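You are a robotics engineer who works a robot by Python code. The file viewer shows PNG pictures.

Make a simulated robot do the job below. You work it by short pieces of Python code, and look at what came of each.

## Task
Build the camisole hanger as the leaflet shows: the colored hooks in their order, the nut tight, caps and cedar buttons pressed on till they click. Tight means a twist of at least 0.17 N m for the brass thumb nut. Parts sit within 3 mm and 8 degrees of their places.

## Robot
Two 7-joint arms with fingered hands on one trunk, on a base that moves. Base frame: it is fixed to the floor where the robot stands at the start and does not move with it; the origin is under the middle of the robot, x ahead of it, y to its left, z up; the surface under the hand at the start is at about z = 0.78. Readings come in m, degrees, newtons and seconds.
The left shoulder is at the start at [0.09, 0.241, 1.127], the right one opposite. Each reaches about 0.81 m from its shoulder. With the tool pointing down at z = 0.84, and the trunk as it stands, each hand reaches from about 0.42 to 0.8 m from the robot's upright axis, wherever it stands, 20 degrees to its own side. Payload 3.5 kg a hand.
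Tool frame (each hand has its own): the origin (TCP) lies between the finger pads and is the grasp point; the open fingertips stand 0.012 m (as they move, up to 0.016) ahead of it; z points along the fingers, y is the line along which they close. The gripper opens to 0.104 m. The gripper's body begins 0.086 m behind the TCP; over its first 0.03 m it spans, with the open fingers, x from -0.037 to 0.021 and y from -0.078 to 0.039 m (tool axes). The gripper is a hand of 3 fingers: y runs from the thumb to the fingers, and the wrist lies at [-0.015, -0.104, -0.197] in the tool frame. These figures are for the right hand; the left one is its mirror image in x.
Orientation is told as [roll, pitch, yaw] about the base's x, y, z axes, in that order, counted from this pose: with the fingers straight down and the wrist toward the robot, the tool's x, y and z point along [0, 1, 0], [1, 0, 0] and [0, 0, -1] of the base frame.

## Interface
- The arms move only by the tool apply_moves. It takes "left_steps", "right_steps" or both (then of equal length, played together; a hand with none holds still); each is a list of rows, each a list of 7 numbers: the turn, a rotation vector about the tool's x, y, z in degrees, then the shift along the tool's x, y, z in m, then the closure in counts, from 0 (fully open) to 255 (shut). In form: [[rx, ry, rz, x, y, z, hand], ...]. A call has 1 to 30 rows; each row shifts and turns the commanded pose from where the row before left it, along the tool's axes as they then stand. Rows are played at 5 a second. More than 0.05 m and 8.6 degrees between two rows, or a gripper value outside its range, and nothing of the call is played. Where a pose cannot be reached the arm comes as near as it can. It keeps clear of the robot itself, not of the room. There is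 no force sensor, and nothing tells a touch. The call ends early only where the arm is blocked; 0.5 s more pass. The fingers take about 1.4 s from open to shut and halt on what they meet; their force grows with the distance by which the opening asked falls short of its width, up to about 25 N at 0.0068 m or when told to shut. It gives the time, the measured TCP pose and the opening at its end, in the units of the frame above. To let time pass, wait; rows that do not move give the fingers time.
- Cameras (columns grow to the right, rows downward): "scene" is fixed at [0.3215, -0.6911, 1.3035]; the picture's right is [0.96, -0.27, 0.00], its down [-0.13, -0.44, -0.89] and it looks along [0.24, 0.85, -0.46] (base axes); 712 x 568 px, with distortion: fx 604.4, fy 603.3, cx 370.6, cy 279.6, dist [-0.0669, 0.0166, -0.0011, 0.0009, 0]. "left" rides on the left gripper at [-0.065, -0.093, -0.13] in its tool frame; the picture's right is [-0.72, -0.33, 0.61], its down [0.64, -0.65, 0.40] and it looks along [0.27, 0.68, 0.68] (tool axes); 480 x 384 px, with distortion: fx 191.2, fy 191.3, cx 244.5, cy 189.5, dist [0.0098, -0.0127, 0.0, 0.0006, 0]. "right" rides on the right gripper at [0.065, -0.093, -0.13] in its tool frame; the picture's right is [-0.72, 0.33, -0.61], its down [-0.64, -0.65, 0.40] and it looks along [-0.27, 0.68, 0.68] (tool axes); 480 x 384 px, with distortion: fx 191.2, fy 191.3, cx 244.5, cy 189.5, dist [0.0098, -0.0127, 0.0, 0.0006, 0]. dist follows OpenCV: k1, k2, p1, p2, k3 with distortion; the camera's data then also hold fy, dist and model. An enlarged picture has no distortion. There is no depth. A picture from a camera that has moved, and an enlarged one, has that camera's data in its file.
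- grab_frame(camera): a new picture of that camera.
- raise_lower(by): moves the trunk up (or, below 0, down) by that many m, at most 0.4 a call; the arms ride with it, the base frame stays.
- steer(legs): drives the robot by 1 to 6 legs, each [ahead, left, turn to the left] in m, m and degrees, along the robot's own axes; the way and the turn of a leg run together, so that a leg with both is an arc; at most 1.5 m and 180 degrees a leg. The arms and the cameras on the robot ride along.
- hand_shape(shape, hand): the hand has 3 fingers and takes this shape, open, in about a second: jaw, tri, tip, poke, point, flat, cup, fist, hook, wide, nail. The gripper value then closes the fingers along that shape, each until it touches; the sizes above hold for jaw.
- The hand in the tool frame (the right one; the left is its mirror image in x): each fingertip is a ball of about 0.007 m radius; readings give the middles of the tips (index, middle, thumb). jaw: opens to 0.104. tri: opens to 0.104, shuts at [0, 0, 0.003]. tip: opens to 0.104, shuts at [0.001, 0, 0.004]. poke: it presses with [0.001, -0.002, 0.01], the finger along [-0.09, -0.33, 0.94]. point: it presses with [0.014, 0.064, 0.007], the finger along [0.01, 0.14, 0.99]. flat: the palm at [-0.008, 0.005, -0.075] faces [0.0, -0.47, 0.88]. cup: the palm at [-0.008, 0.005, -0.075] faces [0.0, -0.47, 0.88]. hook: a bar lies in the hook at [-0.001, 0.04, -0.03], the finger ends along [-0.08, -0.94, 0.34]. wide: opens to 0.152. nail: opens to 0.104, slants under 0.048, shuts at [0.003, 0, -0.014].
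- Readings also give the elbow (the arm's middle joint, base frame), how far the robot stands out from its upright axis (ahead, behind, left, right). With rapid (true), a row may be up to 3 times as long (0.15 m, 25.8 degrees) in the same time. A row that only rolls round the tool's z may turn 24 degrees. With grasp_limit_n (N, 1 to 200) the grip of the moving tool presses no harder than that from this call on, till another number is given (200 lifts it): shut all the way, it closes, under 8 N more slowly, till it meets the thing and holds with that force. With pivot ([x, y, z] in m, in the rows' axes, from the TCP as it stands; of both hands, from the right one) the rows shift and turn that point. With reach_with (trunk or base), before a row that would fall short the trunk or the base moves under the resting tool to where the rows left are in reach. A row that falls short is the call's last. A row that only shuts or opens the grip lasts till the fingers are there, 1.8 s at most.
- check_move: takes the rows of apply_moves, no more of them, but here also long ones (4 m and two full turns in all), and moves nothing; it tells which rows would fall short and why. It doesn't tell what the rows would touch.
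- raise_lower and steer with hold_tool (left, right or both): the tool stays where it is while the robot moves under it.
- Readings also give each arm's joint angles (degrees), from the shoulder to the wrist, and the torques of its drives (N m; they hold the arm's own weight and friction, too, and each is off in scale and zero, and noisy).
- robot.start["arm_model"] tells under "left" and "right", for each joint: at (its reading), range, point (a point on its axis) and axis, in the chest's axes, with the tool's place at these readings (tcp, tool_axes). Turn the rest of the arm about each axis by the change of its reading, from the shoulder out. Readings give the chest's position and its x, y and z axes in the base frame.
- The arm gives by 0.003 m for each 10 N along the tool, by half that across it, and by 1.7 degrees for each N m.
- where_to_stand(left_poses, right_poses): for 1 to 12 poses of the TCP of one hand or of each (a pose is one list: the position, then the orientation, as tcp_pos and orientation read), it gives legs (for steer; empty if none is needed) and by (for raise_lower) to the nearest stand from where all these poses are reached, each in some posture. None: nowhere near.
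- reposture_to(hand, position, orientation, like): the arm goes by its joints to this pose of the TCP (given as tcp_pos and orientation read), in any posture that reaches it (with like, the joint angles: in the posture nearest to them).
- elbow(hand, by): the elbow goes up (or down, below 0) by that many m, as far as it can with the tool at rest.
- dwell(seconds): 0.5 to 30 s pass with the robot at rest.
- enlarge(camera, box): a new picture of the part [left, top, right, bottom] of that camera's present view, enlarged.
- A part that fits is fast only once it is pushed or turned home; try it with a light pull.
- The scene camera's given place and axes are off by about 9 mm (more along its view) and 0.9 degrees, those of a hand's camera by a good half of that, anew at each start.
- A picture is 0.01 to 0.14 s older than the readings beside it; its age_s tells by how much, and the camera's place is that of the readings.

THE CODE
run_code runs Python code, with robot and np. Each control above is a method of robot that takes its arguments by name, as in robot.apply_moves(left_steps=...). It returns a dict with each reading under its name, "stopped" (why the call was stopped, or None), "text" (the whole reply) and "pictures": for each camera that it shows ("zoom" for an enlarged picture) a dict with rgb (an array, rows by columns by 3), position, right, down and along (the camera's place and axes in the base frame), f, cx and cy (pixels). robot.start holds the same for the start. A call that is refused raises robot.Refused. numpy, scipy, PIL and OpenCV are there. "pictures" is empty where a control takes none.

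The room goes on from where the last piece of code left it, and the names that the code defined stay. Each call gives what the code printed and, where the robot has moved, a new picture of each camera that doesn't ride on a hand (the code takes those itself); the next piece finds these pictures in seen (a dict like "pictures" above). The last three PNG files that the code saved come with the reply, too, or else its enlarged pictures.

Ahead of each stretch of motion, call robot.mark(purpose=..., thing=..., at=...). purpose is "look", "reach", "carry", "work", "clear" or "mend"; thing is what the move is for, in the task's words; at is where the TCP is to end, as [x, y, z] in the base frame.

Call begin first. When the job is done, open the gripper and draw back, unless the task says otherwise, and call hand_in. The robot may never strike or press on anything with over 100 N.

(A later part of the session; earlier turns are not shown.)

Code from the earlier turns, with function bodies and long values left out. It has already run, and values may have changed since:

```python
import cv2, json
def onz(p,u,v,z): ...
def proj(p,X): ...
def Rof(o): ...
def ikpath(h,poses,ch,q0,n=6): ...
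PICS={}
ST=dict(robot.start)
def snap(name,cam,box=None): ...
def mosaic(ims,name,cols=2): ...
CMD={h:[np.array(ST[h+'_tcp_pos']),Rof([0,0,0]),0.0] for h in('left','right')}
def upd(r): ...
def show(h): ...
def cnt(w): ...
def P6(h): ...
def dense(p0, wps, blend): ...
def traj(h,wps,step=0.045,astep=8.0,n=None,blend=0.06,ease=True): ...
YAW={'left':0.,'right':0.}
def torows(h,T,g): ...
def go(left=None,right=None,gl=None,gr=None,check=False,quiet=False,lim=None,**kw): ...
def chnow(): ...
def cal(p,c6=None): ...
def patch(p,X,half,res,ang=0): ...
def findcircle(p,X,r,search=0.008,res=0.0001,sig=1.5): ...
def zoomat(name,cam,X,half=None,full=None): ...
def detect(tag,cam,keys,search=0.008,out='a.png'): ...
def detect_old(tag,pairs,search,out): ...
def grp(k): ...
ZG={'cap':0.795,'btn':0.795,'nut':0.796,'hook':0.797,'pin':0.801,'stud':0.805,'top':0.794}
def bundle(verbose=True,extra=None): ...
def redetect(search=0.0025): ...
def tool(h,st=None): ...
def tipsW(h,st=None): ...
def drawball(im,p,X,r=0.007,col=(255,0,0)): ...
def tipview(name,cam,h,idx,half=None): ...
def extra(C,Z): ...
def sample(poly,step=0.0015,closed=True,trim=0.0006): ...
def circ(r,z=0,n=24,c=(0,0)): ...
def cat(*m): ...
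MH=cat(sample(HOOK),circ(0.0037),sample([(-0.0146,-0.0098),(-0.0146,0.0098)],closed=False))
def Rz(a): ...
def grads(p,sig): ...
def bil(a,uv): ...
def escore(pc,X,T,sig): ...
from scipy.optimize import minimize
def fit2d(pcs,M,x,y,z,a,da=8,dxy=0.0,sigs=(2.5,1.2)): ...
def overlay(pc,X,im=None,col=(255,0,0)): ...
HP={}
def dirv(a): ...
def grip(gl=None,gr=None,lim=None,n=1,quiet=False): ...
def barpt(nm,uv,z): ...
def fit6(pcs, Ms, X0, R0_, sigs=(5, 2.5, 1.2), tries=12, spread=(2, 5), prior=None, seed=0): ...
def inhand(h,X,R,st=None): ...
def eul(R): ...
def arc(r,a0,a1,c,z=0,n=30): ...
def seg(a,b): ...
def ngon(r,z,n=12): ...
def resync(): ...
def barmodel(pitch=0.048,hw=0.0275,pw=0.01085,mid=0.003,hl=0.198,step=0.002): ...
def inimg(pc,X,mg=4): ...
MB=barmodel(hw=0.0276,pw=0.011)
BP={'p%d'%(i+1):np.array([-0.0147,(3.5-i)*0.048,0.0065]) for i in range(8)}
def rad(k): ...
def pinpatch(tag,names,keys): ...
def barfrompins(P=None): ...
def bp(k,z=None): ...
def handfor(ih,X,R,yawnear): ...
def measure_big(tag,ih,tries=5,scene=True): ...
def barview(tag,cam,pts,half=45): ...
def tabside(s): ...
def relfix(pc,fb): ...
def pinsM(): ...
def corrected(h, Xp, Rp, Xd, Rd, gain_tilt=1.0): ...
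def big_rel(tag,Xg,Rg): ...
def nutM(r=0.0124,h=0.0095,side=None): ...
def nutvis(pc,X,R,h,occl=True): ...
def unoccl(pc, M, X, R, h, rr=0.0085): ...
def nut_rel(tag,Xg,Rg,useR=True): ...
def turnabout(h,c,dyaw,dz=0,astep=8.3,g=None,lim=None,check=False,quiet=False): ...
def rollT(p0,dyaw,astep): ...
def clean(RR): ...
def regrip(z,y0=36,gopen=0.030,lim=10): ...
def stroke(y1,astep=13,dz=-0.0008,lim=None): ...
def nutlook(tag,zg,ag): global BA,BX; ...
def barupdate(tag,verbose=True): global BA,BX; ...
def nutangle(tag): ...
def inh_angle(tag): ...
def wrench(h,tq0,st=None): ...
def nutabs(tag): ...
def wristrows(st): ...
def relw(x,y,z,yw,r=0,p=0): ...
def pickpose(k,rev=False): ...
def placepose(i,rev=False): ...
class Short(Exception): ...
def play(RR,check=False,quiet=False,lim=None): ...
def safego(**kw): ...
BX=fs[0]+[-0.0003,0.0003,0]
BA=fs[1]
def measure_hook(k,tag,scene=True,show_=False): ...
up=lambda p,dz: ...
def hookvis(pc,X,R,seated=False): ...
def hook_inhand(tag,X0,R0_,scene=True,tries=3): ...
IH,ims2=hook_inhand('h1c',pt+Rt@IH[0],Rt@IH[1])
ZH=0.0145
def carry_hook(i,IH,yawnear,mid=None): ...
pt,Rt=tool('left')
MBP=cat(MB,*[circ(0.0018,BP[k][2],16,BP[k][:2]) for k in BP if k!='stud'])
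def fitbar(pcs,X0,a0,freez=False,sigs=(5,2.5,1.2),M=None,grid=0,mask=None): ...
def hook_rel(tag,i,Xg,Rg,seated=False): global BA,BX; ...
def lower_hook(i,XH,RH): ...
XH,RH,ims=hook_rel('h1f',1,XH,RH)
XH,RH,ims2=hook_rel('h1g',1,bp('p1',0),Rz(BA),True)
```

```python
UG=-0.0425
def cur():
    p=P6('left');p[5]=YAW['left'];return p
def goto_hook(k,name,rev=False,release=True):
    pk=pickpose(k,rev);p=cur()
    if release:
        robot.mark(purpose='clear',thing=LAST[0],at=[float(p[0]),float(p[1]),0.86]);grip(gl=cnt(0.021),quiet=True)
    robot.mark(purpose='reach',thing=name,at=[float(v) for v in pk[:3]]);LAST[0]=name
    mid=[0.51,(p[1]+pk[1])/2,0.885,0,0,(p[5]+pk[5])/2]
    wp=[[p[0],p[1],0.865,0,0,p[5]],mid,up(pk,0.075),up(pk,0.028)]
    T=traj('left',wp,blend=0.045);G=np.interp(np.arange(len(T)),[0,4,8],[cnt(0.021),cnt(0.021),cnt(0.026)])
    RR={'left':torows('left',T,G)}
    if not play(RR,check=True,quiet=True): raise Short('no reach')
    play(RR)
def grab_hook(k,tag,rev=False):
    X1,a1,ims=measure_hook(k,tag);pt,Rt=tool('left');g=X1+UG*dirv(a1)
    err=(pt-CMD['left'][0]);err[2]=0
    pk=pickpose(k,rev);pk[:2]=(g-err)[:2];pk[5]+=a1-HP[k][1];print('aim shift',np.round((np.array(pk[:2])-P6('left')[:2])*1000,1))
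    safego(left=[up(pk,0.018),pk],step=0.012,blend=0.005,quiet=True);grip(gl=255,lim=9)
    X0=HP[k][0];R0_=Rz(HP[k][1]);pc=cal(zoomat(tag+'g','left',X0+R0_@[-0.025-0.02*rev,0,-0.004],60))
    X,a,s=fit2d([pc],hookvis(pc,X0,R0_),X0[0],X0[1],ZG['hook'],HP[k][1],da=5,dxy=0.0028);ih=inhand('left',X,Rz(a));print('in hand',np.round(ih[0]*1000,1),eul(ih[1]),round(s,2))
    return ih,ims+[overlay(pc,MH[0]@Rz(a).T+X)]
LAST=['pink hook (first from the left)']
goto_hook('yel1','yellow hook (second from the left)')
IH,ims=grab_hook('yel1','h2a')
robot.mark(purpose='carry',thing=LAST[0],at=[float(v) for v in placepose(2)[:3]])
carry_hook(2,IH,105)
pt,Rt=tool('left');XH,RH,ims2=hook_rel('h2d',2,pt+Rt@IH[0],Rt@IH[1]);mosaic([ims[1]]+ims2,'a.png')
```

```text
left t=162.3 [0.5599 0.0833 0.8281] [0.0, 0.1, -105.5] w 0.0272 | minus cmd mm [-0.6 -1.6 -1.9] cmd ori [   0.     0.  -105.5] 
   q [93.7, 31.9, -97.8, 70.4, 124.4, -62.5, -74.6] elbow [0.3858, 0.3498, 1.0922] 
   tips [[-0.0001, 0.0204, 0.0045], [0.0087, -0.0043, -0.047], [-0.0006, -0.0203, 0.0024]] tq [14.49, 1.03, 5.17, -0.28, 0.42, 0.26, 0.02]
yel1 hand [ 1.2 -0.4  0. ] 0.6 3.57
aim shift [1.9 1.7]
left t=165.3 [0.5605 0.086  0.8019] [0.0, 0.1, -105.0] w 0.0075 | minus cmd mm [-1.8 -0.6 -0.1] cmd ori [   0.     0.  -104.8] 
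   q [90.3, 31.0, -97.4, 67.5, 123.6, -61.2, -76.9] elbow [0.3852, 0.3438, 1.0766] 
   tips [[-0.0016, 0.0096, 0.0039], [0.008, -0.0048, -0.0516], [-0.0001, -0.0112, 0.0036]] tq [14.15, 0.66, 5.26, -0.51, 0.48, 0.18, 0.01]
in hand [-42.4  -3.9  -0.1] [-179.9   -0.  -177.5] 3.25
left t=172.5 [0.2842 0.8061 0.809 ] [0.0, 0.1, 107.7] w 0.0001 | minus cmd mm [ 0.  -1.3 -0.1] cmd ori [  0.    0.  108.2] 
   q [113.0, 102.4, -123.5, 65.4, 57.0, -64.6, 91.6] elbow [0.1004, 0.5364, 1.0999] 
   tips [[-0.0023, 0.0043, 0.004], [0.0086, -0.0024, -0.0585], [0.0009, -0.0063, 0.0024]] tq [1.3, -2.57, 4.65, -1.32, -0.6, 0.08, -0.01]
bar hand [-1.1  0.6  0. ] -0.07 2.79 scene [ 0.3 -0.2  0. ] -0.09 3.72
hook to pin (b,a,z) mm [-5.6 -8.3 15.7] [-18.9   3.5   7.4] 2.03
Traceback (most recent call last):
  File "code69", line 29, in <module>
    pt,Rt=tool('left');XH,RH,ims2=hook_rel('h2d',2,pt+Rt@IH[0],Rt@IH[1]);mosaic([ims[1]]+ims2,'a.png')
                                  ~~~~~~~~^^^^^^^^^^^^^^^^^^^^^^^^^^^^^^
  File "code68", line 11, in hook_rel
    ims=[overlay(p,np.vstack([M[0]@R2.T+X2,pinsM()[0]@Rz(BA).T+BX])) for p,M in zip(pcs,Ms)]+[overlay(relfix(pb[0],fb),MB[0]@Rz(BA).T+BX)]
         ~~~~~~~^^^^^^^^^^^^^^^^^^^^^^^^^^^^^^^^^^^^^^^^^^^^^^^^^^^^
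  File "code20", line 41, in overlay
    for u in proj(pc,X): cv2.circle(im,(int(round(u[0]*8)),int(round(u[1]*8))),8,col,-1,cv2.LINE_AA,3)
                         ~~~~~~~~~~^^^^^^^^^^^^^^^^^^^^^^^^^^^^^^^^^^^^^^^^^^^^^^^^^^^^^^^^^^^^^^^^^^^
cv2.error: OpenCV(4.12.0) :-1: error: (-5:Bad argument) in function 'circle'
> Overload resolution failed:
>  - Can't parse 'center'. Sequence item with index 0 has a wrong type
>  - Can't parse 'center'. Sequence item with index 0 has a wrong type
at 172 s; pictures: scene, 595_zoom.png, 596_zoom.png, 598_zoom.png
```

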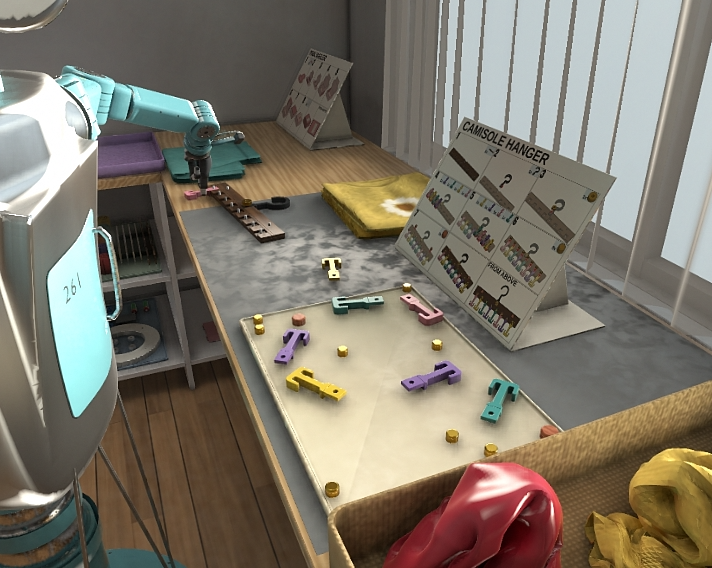

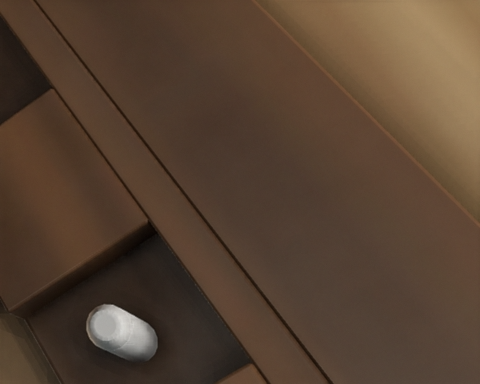

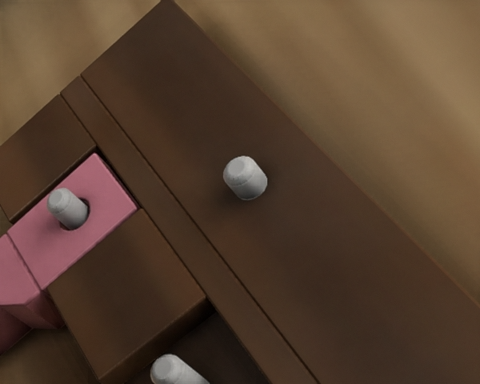

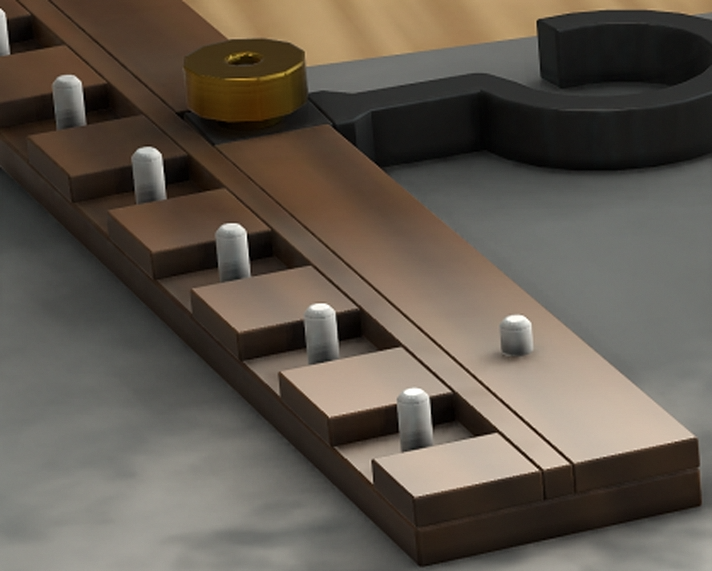

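```python
def overlay(pc,X,im=None,col=(255,0,0)):
    im=np.asarray(pc['rgb']).astype(np.uint8).copy() if im is None else im
    for u in proj(pc,X):
        if np.all(np.abs(u)<3000): cv2.circle(im,(int(round(u[0]*8)),int(round(u[1]*8))),8,col,-1,cv2.LINE_AA,3)
    return im
py=cal(snap('y1','scene',[300,242,364,294]))
mosaic([py,PICS['h2ag'],PICS['h1bh'],PICS['h1fh']],'a.png')
print(onz(py,350,300,0.7947))
```

```text
[0.5154 0.3199 0.7947]
at 172 s; pictures: a.png
```

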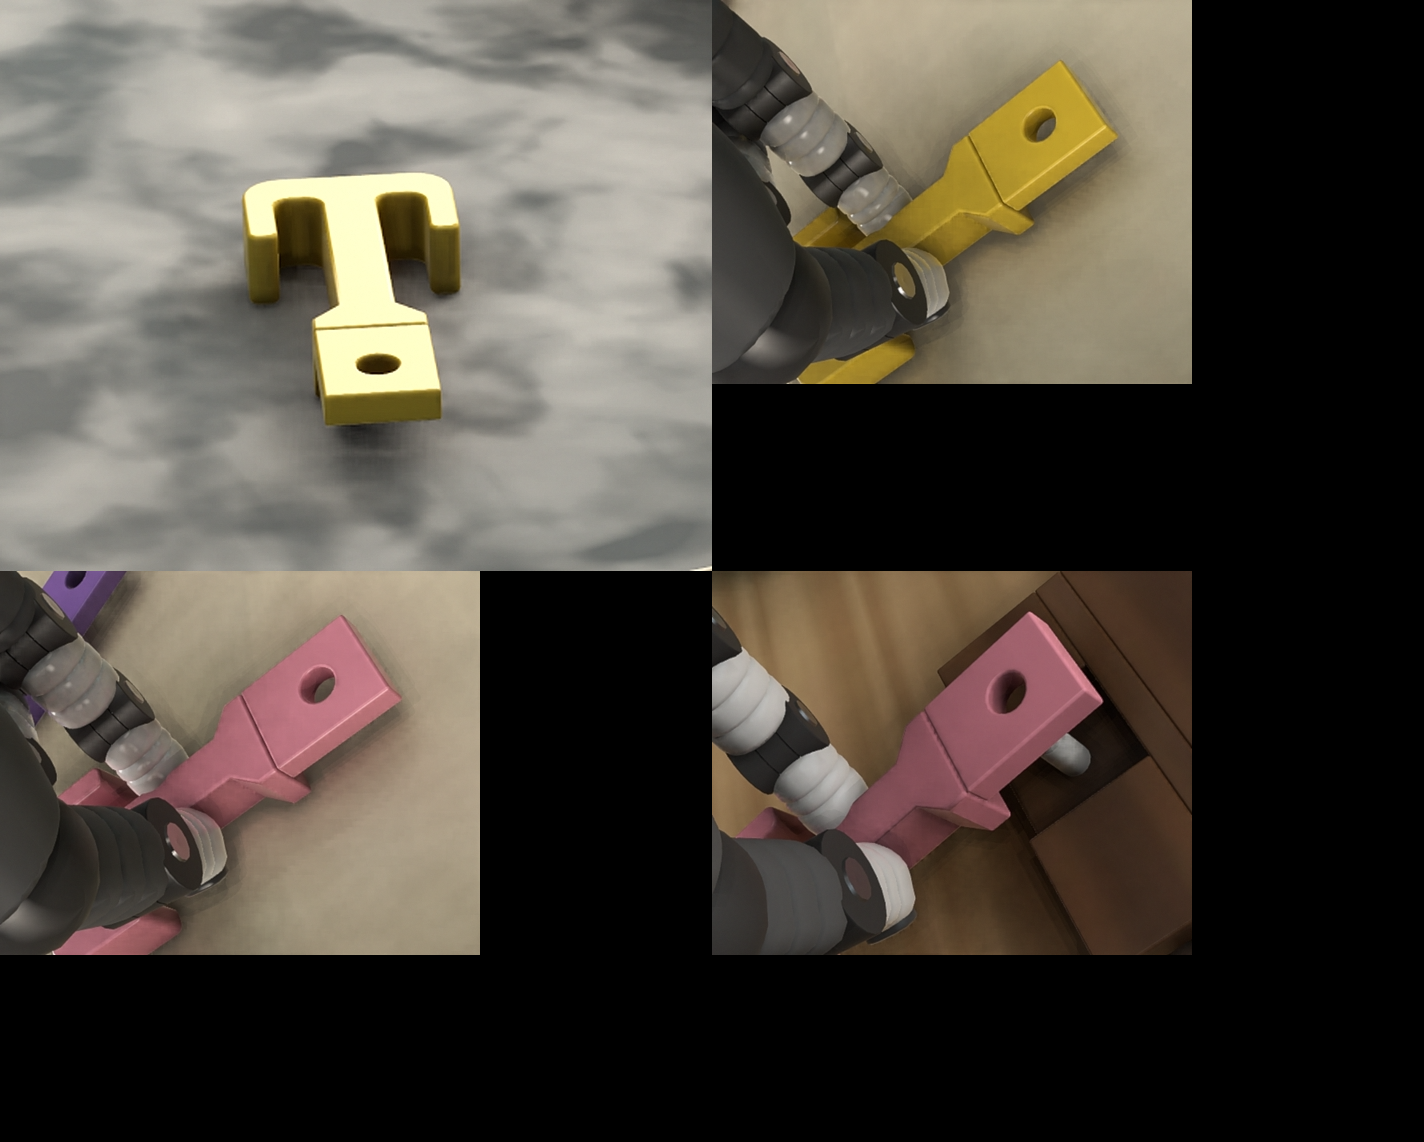

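```python
X0=onz(py,378,363,0.7947);X1=onz(py,345,183,0.7947);a0=np.degrees(np.arctan2(*(X0-X1)[1::-1]))
X,a,s=fit2d([py],MH,*X0,a0,da=4,dxy=0.0014);print(X,a,s);HP['yel1']=(X,a)
def pickpose(k,rev=False):
    X,a=HP[k];y=a+90+(180 if rev else 0);y=(y+180)%360-180;g=X+UG*dirv(a);return [g[0],g[1],X[2]-0.0013,0,0,y]
def measure_hook(k,tag):
    X,a=HP[k];pcs=[cal(zoomat(tag+'h','left',X-0.033*dirv(a),60))]
    X1,a1,s=fit2d(pcs,unoccl(pcs[0],MH,X,Rz(a),'left'),*X,a,da=2,dxy=0.0028);print(k,'hand',np.round((X1-X)*1000,1),round(a1-a,1),round(s,2))
    return X1,a1,[overlay(pcs[0],MH[0]@Rz(a1).T+X1)]
def grab_hook(k,tag,rev=False,lim=6):
    X1,a1,ims=measure_hook(k,tag);pt,Rt=tool('left');g=X1+UG*dirv(a1)
    err=(pt-CMD['left'][0]);err[2]=0
    pk=pickpose(k,rev);pk[:2]=(np.array(pk[:2])+(g-err)[:2])/2;print('aim shift',np.round((np.array(pk[:2])-P6('left')[:2])*1000,1))
    safego(left=[up(pk,0.018),pk],step=0.012,blend=0.005,quiet=True);grip(gl=255,lim=lim)
    X0=HP[k][0];R0_=Rz(HP[k][1]);pc=cal(zoomat(tag+'g','left',X0+R0_@[-0.025-0.02*rev,0,-0.004],60))
    X,a,s=fit2d([pc],hookvis(pc,X0,R0_),*X0,HP[k][1],da=5,dxy=0.0028);ih=inhand('left',X,Rz(a));print('in hand',np.round(ih[0]*1000,1),eul(ih[1]),round(s,2))
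    return ih,ims+[overlay(pc,MH[0]@Rz(a).T+X)]
pk=pickpose('yel1');print(pk);robot.mark(purpose='mend',thing='yellow hook (second from the left)',at=[float(v) for v in pk[:3]])
p=cur();wp=[[p[0],p[1],0.86,0,0,p[5]],[0.45,0.58,0.87,0,0,45],up(pk,0.07),up(pk,0.028)]
T=traj('left',wp,blend=0.045);RR={'left':torows('left',T,np.interp(np.arange(len(T)),[0,3,6],[255,255,cnt(0.026)]))}
if play(RR,check=True):
    play(RR);IH,ims=grab_hook('yel1','h2a')
    s1=zoomat('h2s1','scene',tool('left')[0],22)
    safego(left=[up(cur(),0.03)],step=0.015)
    pt,Rt=tool('left');IH,ims2=hook_inhand('h2c',pt+Rt@IH[0],Rt@IH[1]);mosaic([ims[1],s1]+ims2,'a.png')
```

```text
[0.515  0.2944 0.7947] -97.21866317812088 5.5580349780658524
[np.float64(0.5203894483314337), np.float64(0.336552154065761), np.float64(0.7934), 0, 0, np.float64(-7.218663178120892)]
18 rows every row is in reach
left t=176.5 [0.5221 0.3366 0.8199] [0.1, -0.1, -7.5] w 0.0255 | minus cmd mm [ 1.7  0.  -1.5] cmd ori [ 0.   0.  -7.2] 
   q [101.8, 80.0, -114.0, 116.0, 48.1, -42.1, 53.9] elbow [0.213, 0.5211, 1.124] 
   tips [[-0.0003, 0.02, 0.0036], [0.0092, -0.0043, -0.0469], [0.0002, -0.0215, 0.0032]] tq [7.04, 0.69, 5.4, -0.24, -0.37, 0.56, 0.04]
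yel1 hand [1.3 1.1 0. ] -0.0 4.96
aim shift [-0.2  0.5]
left t=180.1 [0.5206 0.3369 0.7928] [0.1, -0.2, -7.4] w 0.0056 | minus cmd mm [ 0.4 -0.2 -0.6] cmd ori [ 0.   0.  -7.2] 
   q [102.7, 77.6, -120.6, 114.0, 41.7, -38.0, 60.5] elbow [0.2195, 0.5183, 1.1206] 
   tips [[-0.0013, 0.0098, 0.0047], [0.0095, -0.0048, -0.0476], [0.0002, -0.0105, 0.0032]] tq [5.76, -0.1, 4.06, 0.16, -0.19, 0.27, -0.01]
in hand [-42.1  -1.   -2. ] [ 179.8    0.1 -178.3] 3.57
left t=181.3 [0.5196 0.3361 0.8222] [0.1, -0.1, -7.4] w 0.0046 | minus cmd mm [-0.6 -1.  -1.2] cmd ori [ 0.   0.  -7.2] 
   q [106.2, 80.0, -118.5, 116.7, 47.9, -41.9, 55.0] elbow [0.2101, 0.5206, 1.1234] 
   tips [[-0.0013, 0.0102, 0.0039], [0.0088, -0.0026, -0.0582], [-0.0004, -0.0097, 0.003]] tq [7.02, -0.52, 5.4, -0.31, -0.33, 0.51, 0.01]
hook [0.5135 0.2957 0.823 ] [ -0.2  -0.2 -99.6] 4.05 in hand [-40.8  -0.8  -0.9] [ 179.7    0.3 -177.8]
at 181 s; pictures: scene, a.png
```

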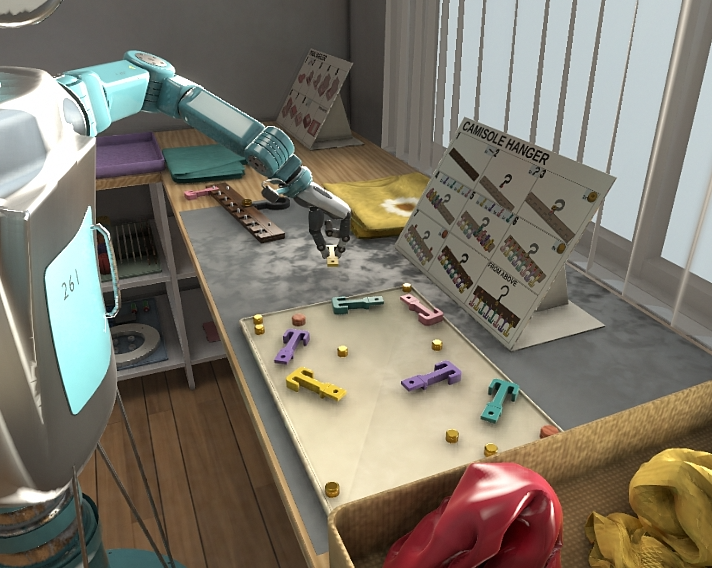

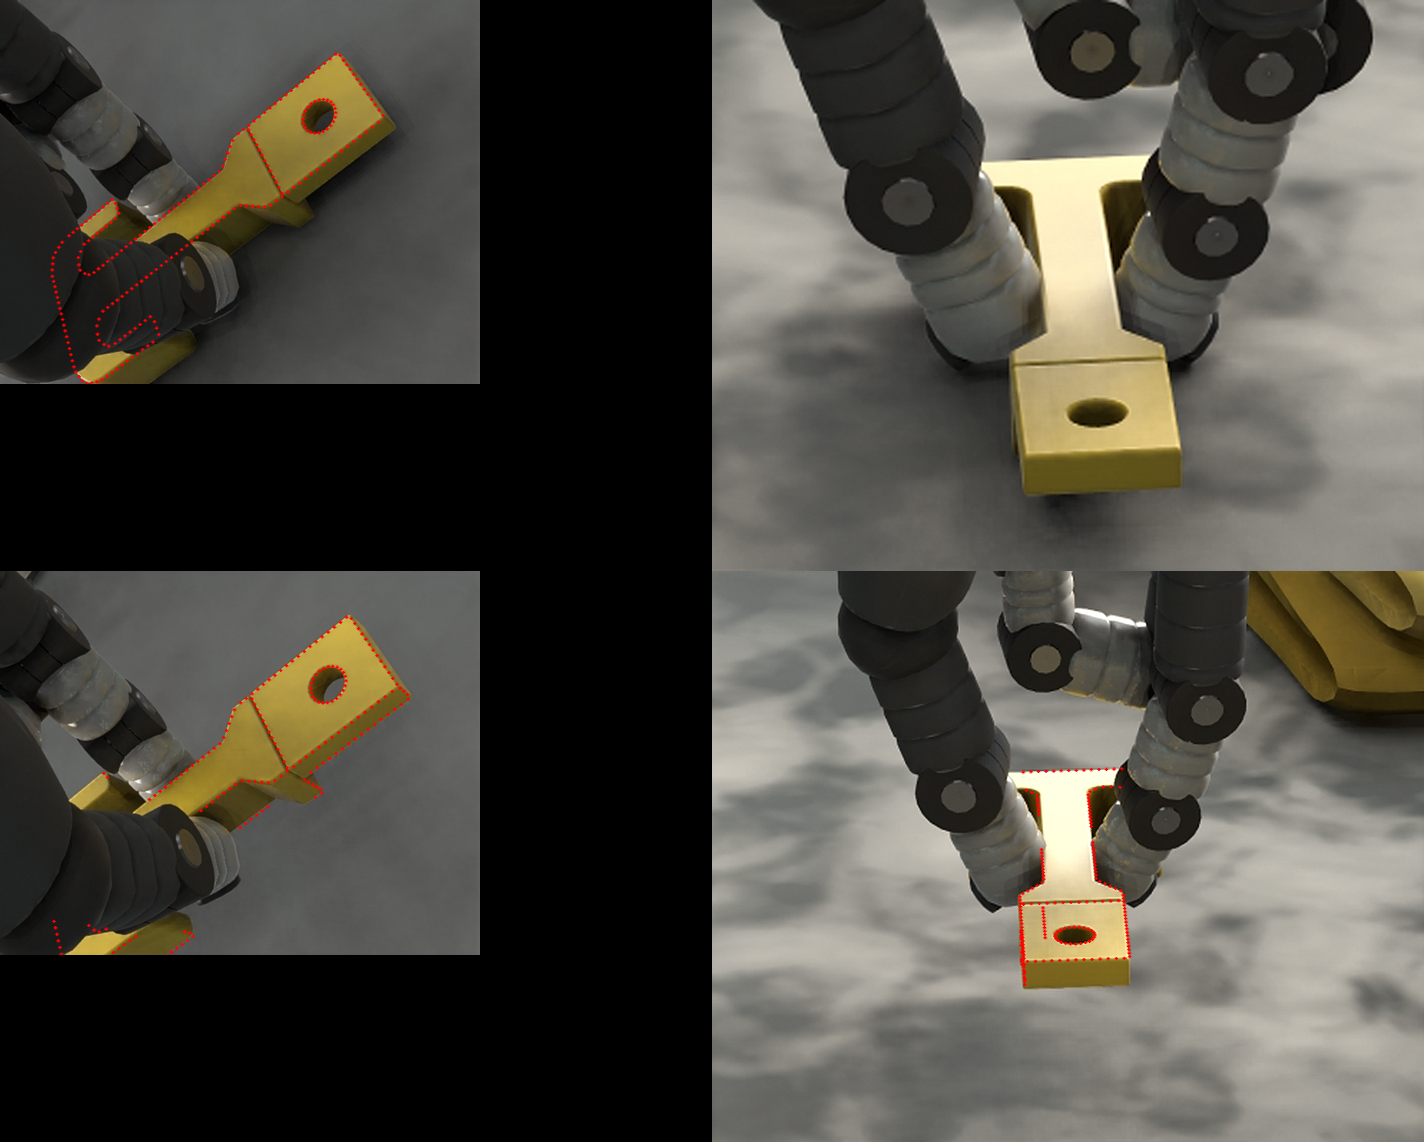

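```python
ZC=0.852
def carry_hook(i,IH,yawnear,mid=None,**kw):
    H=handfor(IH,bp('p%d'%i,ZH),Rz(BA),yawnear);H[3:5]=0;H[:3]=bp('p%d'%i,ZH)-Rof(H[3:])@IH[0]
    p=cur();mid=mid or [max(0.5,(p[0]+H[0])/2) if p[1]<0.25 else (p[0]+H[0])/2+0.03,(p[1]+H[1])/2,ZC,0,0,(p[5]+H[5])/2]
    wp=[[p[0],p[1],ZC-0.004,0,0,p[5]],mid,[H[0],H[1],ZC,0,0,H[5]],H]
    safego(left=wp,blend=0.025,**kw)
    t=np.array(ST['left_fingertips'])
    if t[0,1]-t[2,1]<0.015: raise Short('nothing in the pinch')
robot.mark(purpose='carry',thing=LAST[0],at=[float(v) for v in placepose(2)[:3]])
carry_hook(2,IH,105)
pt,Rt=tool('left');XH,RH,ims2=hook_rel('h2d',2,pt+Rt@IH[0],Rt@IH[1]);mosaic(ims2,'a.png')
```

```text
left t=185.4 [0.2871 0.8052 0.8064] [0.3, -0.1, 107.6] w 0.0071 | minus cmd mm [ 0.5 -0.1 -1.9] cmd ori [  0.    0.  107.9] 
   q [115.4, 101.6, -126.6, 64.7, 57.0, -64.2, 91.9] elbow [0.1035, 0.5395, 1.1027] 
   tips [[-0.0013, 0.0102, 0.0039], [0.0089, -0.0024, -0.0573], [-0.0011, -0.0098, 0.0034]] tq [0.69, -3.2, 4.62, -1.45, -0.58, 0.03, 0.02]
bar hand [-0.3 -0.6  0. ] -0.11 2.7 scene [ 0.2 -0.4  0. ] -0.05 3.56
hook to pin (b,a,z) mm [ 2.3  1.5 14.8] [-0.4 -0.4  1.8] 3.65
at 185 s; pictures: scene, a.png
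```

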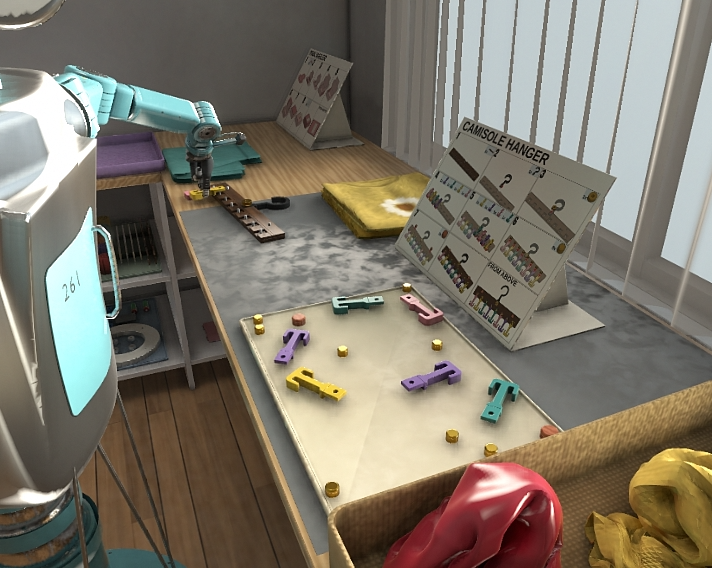

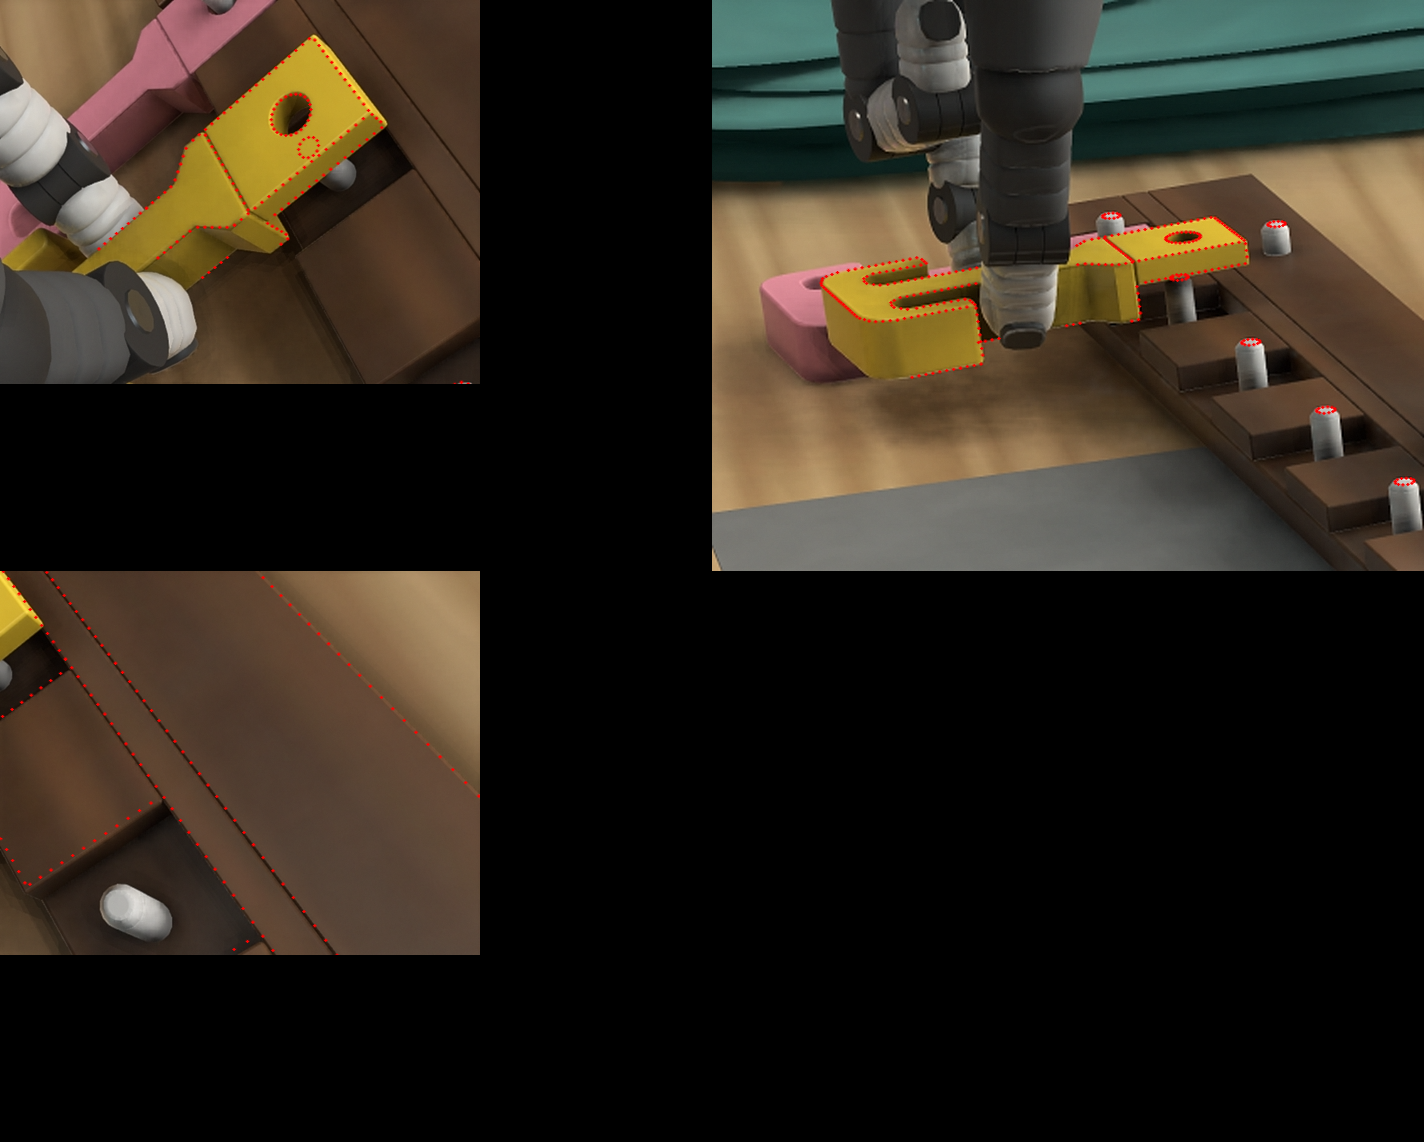

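```python
def barbypins(tag,keys,full,fs):
    off=[];tiles=[]
    for k in keys:
        X=fs[0]+Rz(fs[1])@BP[k];p=zoomat(tag+k,'left',X,24,full)
        if p is None: continue
        pc=cal(p);Xf,s,v=findcircle(pc,X,0.00185,0.003,res=0.00005,sig=3);off.append(Xf-X);cv2.putText(v,k,(2,10),0,0.4,(0,255,0),1);tiles.append(v)
    off=np.array(off);print('pins',keys,np.round(off[:,:2]*1000,1).tolist());m=np.median(off,0);m[2]=0
    return (fs[0]+m,fs[1]),np.hstack(tiles)
def hook_rel(tag,i,Xg,Rg,seated=False,keys=None):
    a=BP['p%d'%i][1];full=cal(snap('_f','left'))
    pr=cal(zoomat(tag+'h','left',Xg+Rg@[-0.015,0,-0.004],48,full));ps=cal(zoomat(tag+'s','scene',Xg+Rg@[-0.025,0,-0.004],30))
    fs=fitbar([ps,cal(zoomat(tag+'s2','scene',BX+Rz(BA)@[0,-0.1 if i<6 else 0.05,0],30))],BX,BA,grid=0.7)
    print('bar by scene',np.round((fs[0]-BX)*1000,1),round(fs[1]-BA,2),round(fs[2],2))
    keys=keys or {1:['p2','q1','p3'],2:['p3','q1','p4'],3:['p4','q1','p5'],4:['p5','p6','p3'],5:['p6','p7','p4'],6:['p7','q2','p8'],7:['p8','q2','p6'],8:['q2','p7']}[i]
    fb,tl=barbypins(tag,keys,full,fs)
    pcs=[relfix(pr,fb),relfix(ps,fs)];Ms=[hookvis(p,Xg,Rg,seated) for p in(pr,ps)]
    X2,R2,s=fit6(pcs,Ms,Xg,Rg,tries=4,spread=(1,1.5));print('hook to pin (b,a,z) mm',np.round(Rz(-BA)@(X2-bp('p%d'%i,0))*1000,1),eul(Rz(-BA)@R2),round(s,2))
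    ims=[overlay(p,np.vstack([M[0]@R2.T+X2,pinsM()[0]@Rz(BA).T+BX])) for p,M in zip(pcs,Ms)];ims[0]=np.vstack([ims[0],np.pad(tl,((0,0),(0,480-tl.shape[1]),(0,0)))])
    return X2,R2,ims
XH,RH,ims=hook_rel('h2e',2,XH,RH);mosaic(ims,'a.png')
```

```text
bar by scene [ 0.2 -0.4  0. ] -0.05 3.56
pins ['p3', 'q1', 'p4'] [[-0.9, -1.0], [-0.6, 0.0], [-0.8, -1.5]]
hook to pin (b,a,z) mm [ 3.   2.4 14.4] [-0.2 -0.4  1.5] 3.59
at 185 s; pictures: a.png
```

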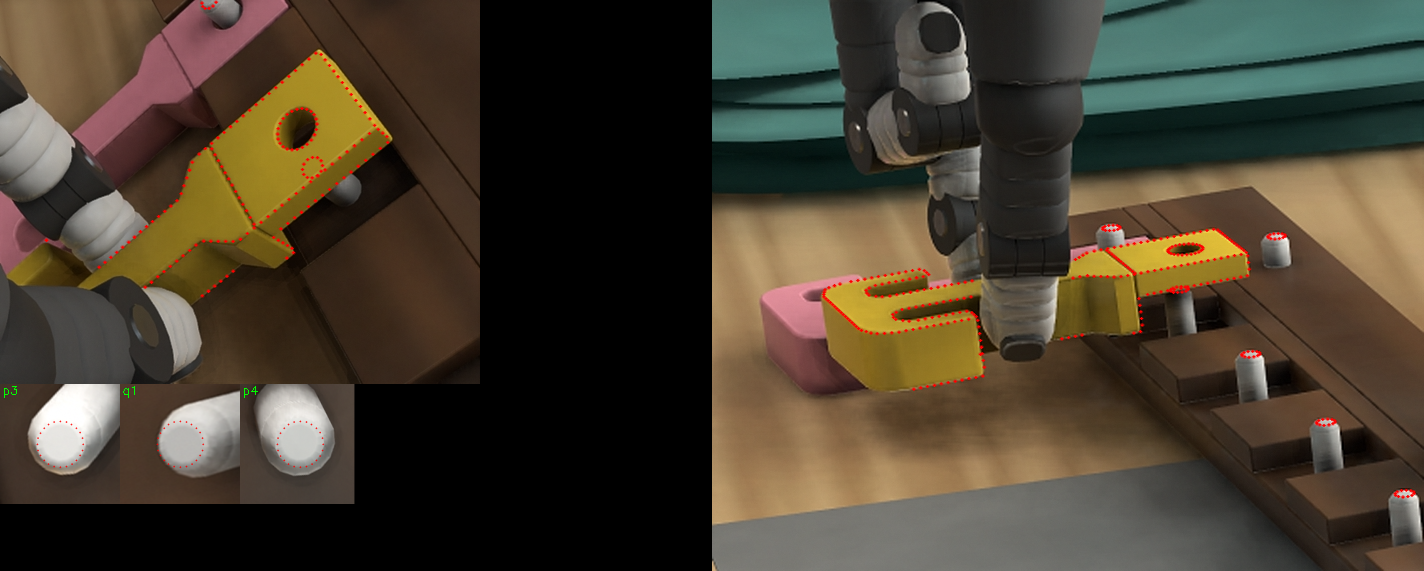

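```python
def barbypins(tag,keys,full,fs,zs=None):
    A=np.diag([1/3.,1/3.,1/1.2])**2;b=np.zeros(3);tiles=[];obs=[]
    for k in keys:
        X=fs[0]+Rz(fs[1])@BP[k];r_=0.00185
        if zs and k in zs: X[2]=fs[0][2]+zs[k][0];r_=zs[k][1]
        p=zoomat(tag+k,'left',X,24,full)
        if p is None: continue
        pc=cal(p);Xf,s,v=findcircle(pc,X,r_,0.003,res=0.00005 if r_<0.003 else 0.0001,sig=3 if r_<0.003 else 1.5);cv2.putText(v,k,(2,10),0,0.4,(0,255,0),1);tiles.append(v)
        d=Xf-pc['position'];d/=np.linalg.norm(d);M=np.eye(3)-np.outer(d,d);A=A+M/0.12**2;b+=M@(Xf-X)*1000/0.12**2;obs.append((M,(Xf-X)*1000))
    m=np.linalg.solve(A,b);print('pins',keys,'shift',np.round(m,1),'res',[round(float(np.linalg.norm(M@(e-m))),2) for M,e in obs])
    return (fs[0]+m/1000,fs[1]),np.hstack(tiles)
XH,RH,ims=hook_rel('h2f',2,XH,RH)
lower_hook(2,XH,RH)
XH,RH,ims2=hook_rel('h2g',2,bp('p2',0),Rz(BA),True);mosaic(ims2,'a.png')
```

```text
bar by scene [ 0.2 -0.4  0. ] -0.05 3.57
pins ['p3', 'q1', 'p4'] shift [-0.4 -1.4  1.6] res [0.04, 0.1, 0.1]
hook to pin (b,a,z) mm [ 2.9  1.5 14.6] [-0.4 -0.4  1.5] 3.73
left t=187.1 [0.2856 0.8054 0.7922] [0.3, -0.3, 106.2] w 0.0071 | minus cmd mm [ 1.7  1.3 -1.3] cmd ori [  0.4  -0.4 106.5] 
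   q [114.4, 101.1, -129.7, 64.7, 57.7, -60.8, 93.3] elbow [0.1053, 0.5373, 1.1023] 
   tips [[-0.0013, 0.0102, 0.0039], [0.0089, -0.0024, -0.0573], [-0.0011, -0.0098, 0.0034]] tq [1.11, -3.5, 4.23, -1.88, -0.51, 0.15, 0.01]
bar by scene [ 0.3 -0.3  0. ] -0.09 3.71
pins ['p3', 'q1', 'p4'] shift [ 0.2 -0.5  1. ] res [0.01, 0.07, 0.06]
hook to pin (b,a,z) mm [-0.2 -0.5  0.3] [-0.3 -0.1  0.4] 3.59
at 187 s; pictures: scene, a.png
```

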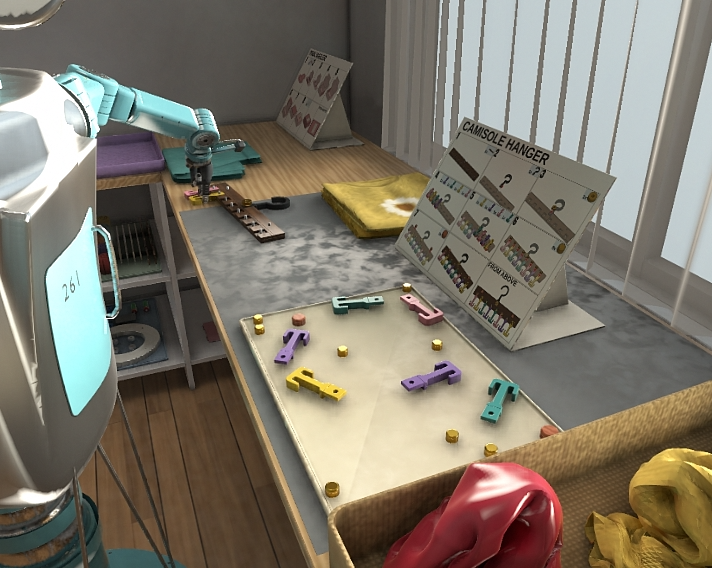

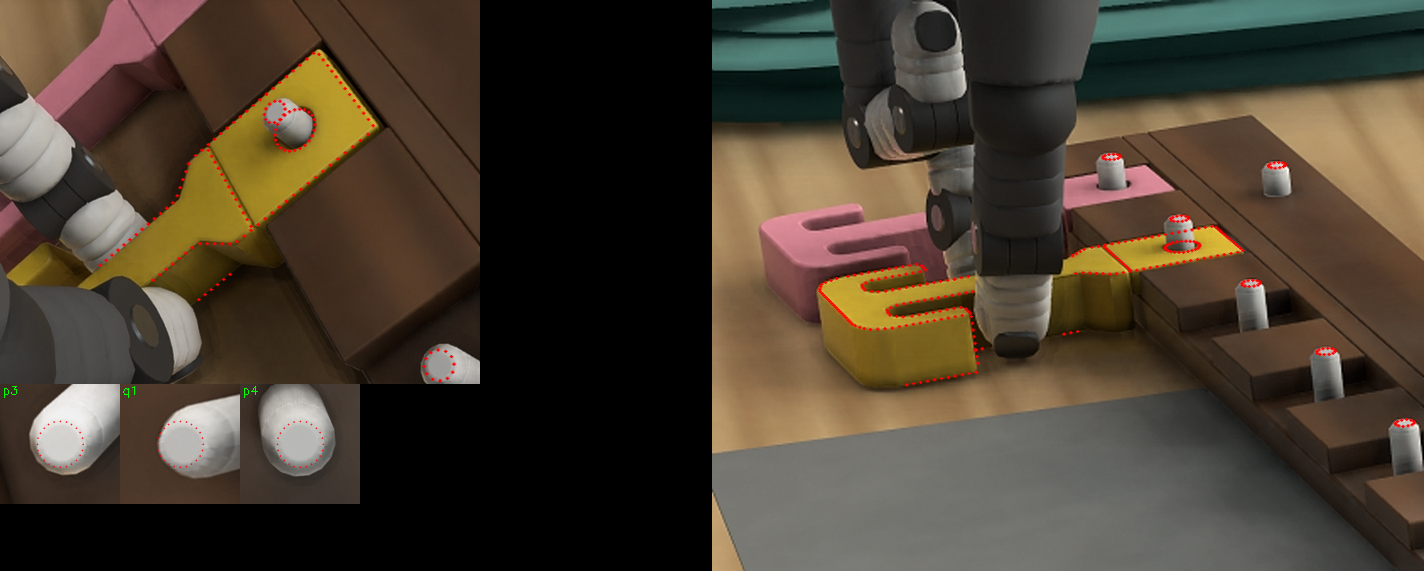

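```python
def goto_hook(k,name,rev=False,release=True,w=0.024,mid=None):
    pk=pickpose(k,rev);p=cur()
    mid=mid or [0.50,(p[1]+pk[1])/2,0.865,0,0,(p[5]+pk[5])/2]
    wp=[[p[0],p[1],0.855,0,0,p[5]],mid,up(pk,0.065),up(pk,0.026)]
    T=traj('left',wp,blend=0.03);G=np.interp(np.arange(len(T)),[0,4,8],[cnt(0.021),cnt(0.021),cnt(w)])
    if not play({'left':torows('left',np.vstack([T[1:-1:2],T[-1],pk]),None)},check=True,quiet=True): raise Short('no reach')
    if release:
        robot.mark(purpose='clear',thing=LAST[0],at=[float(p[0]),float(p[1]),0.855]);grip(gl=cnt(0.021),quiet=True)
    robot.mark(purpose='reach',thing=name,at=[float(v) for v in pk[:3]]);LAST[0]=name
    play({'left':torows('left',T,G)})
def do_carry(i,IH,tag,rev=False,**kw):
    robot.mark(purpose='carry',thing=LAST[0],at=[float(v) for v in placepose(i,rev)[:3]])
    carry_hook(i,IH,105-180*rev,**kw);pt,Rt=tool('left');return hook_rel(tag,i,pt+Rt@IH[0],Rt@IH[1])
goto_hook('teal1','teal hook (third from the left)',w=0.021)
IH,ims=grab_hook('teal1','h3a')
XH,RH,ims2=do_carry(3,IH,'h3d');mosaic(ims+ims2,'a.png')
```

```text
left t=193.5 [0.52   0.1781 0.825 ] [0.1, 0.3, 84.7] w 0.0205 | minus cmd mm [-2.2 -0.1 -1.7] cmd ori [ 0.   0.  84.7] 
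   q [103.9, 25.2, -114.3, 95.3, 78.0, -101.5, 160.4] elbow [0.4007, 0.3164, 1.1329] 
   tips [[-0.0003, 0.0181, 0.0039], [0.0087, -0.0037, -0.0466], [-0.0001, -0.0178, 0.003]] tq [13.53, 0.83, 4.74, -0.82, -0.19, -0.48, -0.03]
teal1 hand [ 0.3 -1.1  0. ] -0.0 3.42
aim shift [ 1.2 -0.5]
left t=196.3 [0.5227 0.1781 0.7999] [0.0, -0.1, 84.7] w 0.006 | minus cmd mm [-0.7  0.4 -0.8] cmd ori [ 0.   0.  84.7] 
   q [102.2, 23.6, -116.5, 92.9, 77.0, -98.8, 160.9] elbow [0.4028, 0.3079, 1.1197] 
   tips [[-0.0009, 0.0085, 0.0043], [0.0087, -0.0039, -0.0518], [0.0004, -0.0115, 0.0028]] tq [11.81, -0.22, 4.3, -0.39, 0.03, 0.08, -0.08]
in hand [-42.7  -1.2  -2.1] [ 179.9    0.  -178.9] 2.72
left t=200.4 [0.2969 0.7596 0.8058] [0.4, 0.0, 106.4] w 0.0052 | minus cmd mm [-0.6  0.  -1.3] cmd ori [  0.    0.  106.8] 
   q [116.0, 106.5, -123.6, 79.6, 50.0, -72.2, 98.8] elbow [0.0791, 0.535, 1.0949] 
   tips [[-0.0009, 0.0085, 0.0043], [0.0097, -0.0025, -0.0595], [0.0004, -0.0115, 0.0028]] tq [0.62, -3.93, 5.14, -1.1, -0.58, 0.11, 0.02]
bar by scene [ 0.2 -0.4  0. ] -0.05 3.47
pins ['p4', 'q1', 'p5'] shift [ 0.2 -0.2 -0.3] res [0.05, 0.13, 0.08]
hook to pin (b,a,z) mm [-0.6 -1.1 13.2] [-0.3 -0.1 -1.2] 3.52
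at 200 s; pictures: scene, a.png
```

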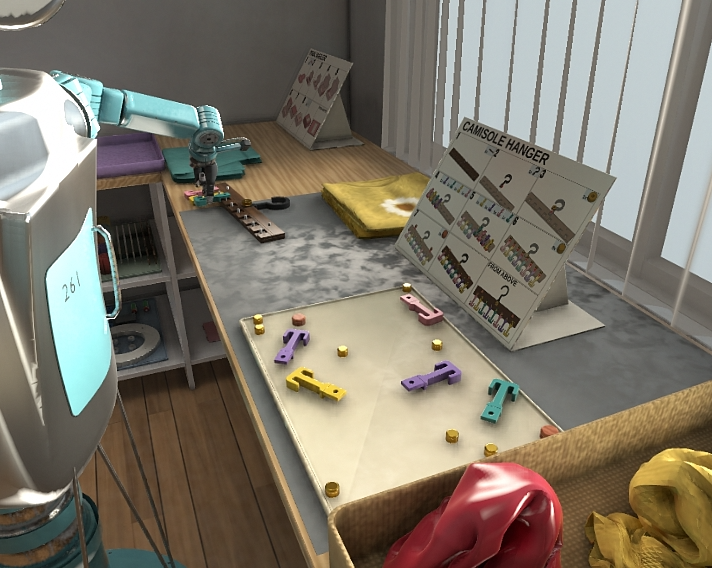

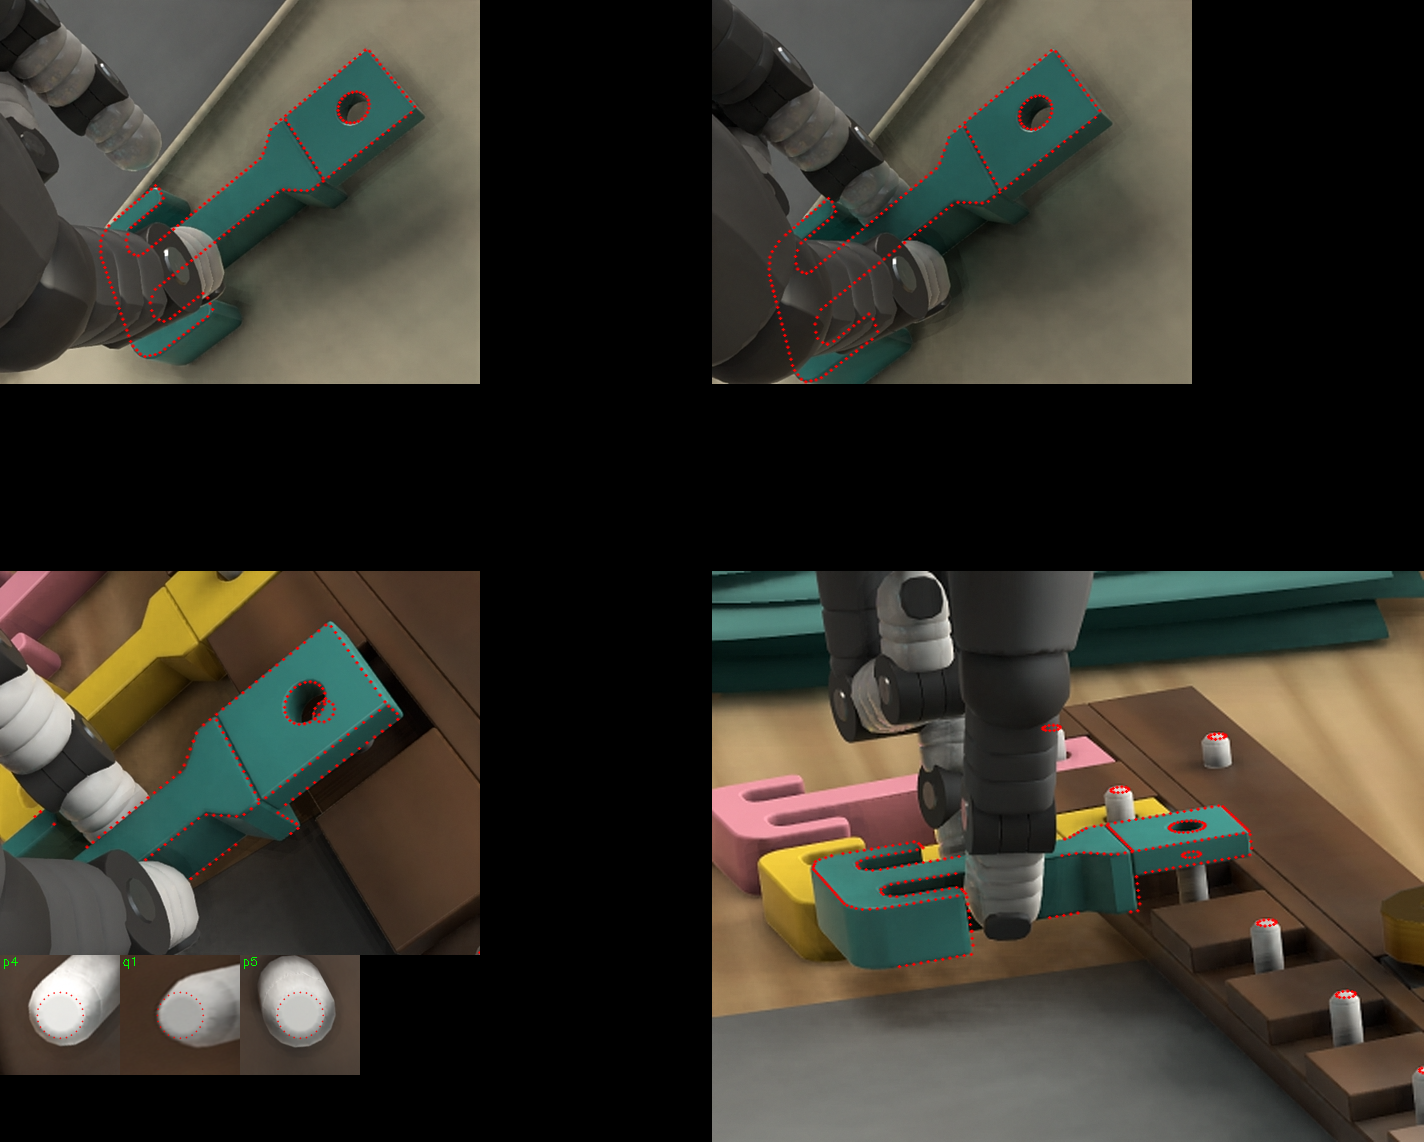

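```python
ZH=0.0155
def seat(i,XH,RH,tag):
    lower_hook(i,XH,RH);X,R,ims=hook_rel(tag,i,bp('p%d'%i,0),Rz(BA),True);d=X-bp('p%d'%i,0)
    if np.linalg.norm(d)>0.0018 or np.abs(eul(Rz(-BA)@R)).max()>3: mosaic(ims,'a.png');raise Short('not seated')
    return ims
ims0=seat(3,XH,RH,'h3g');mosaic(ims0,'a.png')
goto_hook('pur2','purple hook (fourth from the left)')
IH,ims=grab_hook('pur2','h4a')
XH,RH,ims2=do_carry(4,IH,'h4d');mosaic([ims0[0],ims[1]]+ims2,'a.png')
```

```text
left t=202.2 [0.3002 0.7599 0.7956] [0.0, -0.1, 107.7] w 0.0063 | minus cmd mm [ 2.3 -0.1  2.1] cmd ori [  0.1  -0.3 108. ] 
   q [115.7, 104.5, -126.5, 77.5, 51.5, -70.2, 101.7] elbow [0.0875, 0.5373, 1.0985] 
   tips [[-0.0007, 0.0101, 0.0045], [0.0097, -0.0025, -0.0595], [-0.0016, -0.0114, 0.0018]] tq [0.0, -3.52, 3.1, -1.06, 0.1, 0.42, -0.03]
bar by scene [ 0.8 -0.2  0. ] -0.24 3.42
pins ['p4', 'q1', 'p5'] shift [ 0.1  0.1 -0.5] res [0.08, 0.3, 0.22]
hook to pin (b,a,z) mm [ 1.5 -1.5 -0.1] [-1.5  0.4 -0. ] 1.47
Traceback (most recent call last):
  File "code76", line 7, in <module>
    ims0=seat(3,XH,RH,'h3g');mosaic(ims0,'a.png')
  File "code76", line 5, in seat
    if np.linalg.norm(d)>0.0018 or np.abs(eul(Rz(-BA)@R)).max()>3: mosaic(ims,'a.png');raise Short('not seated')
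                                                                                       ^^^^^^^^^^^^^^^^^^^^^^^^^
Short: not seated
at 202 s; pictures: scene, a.png
```

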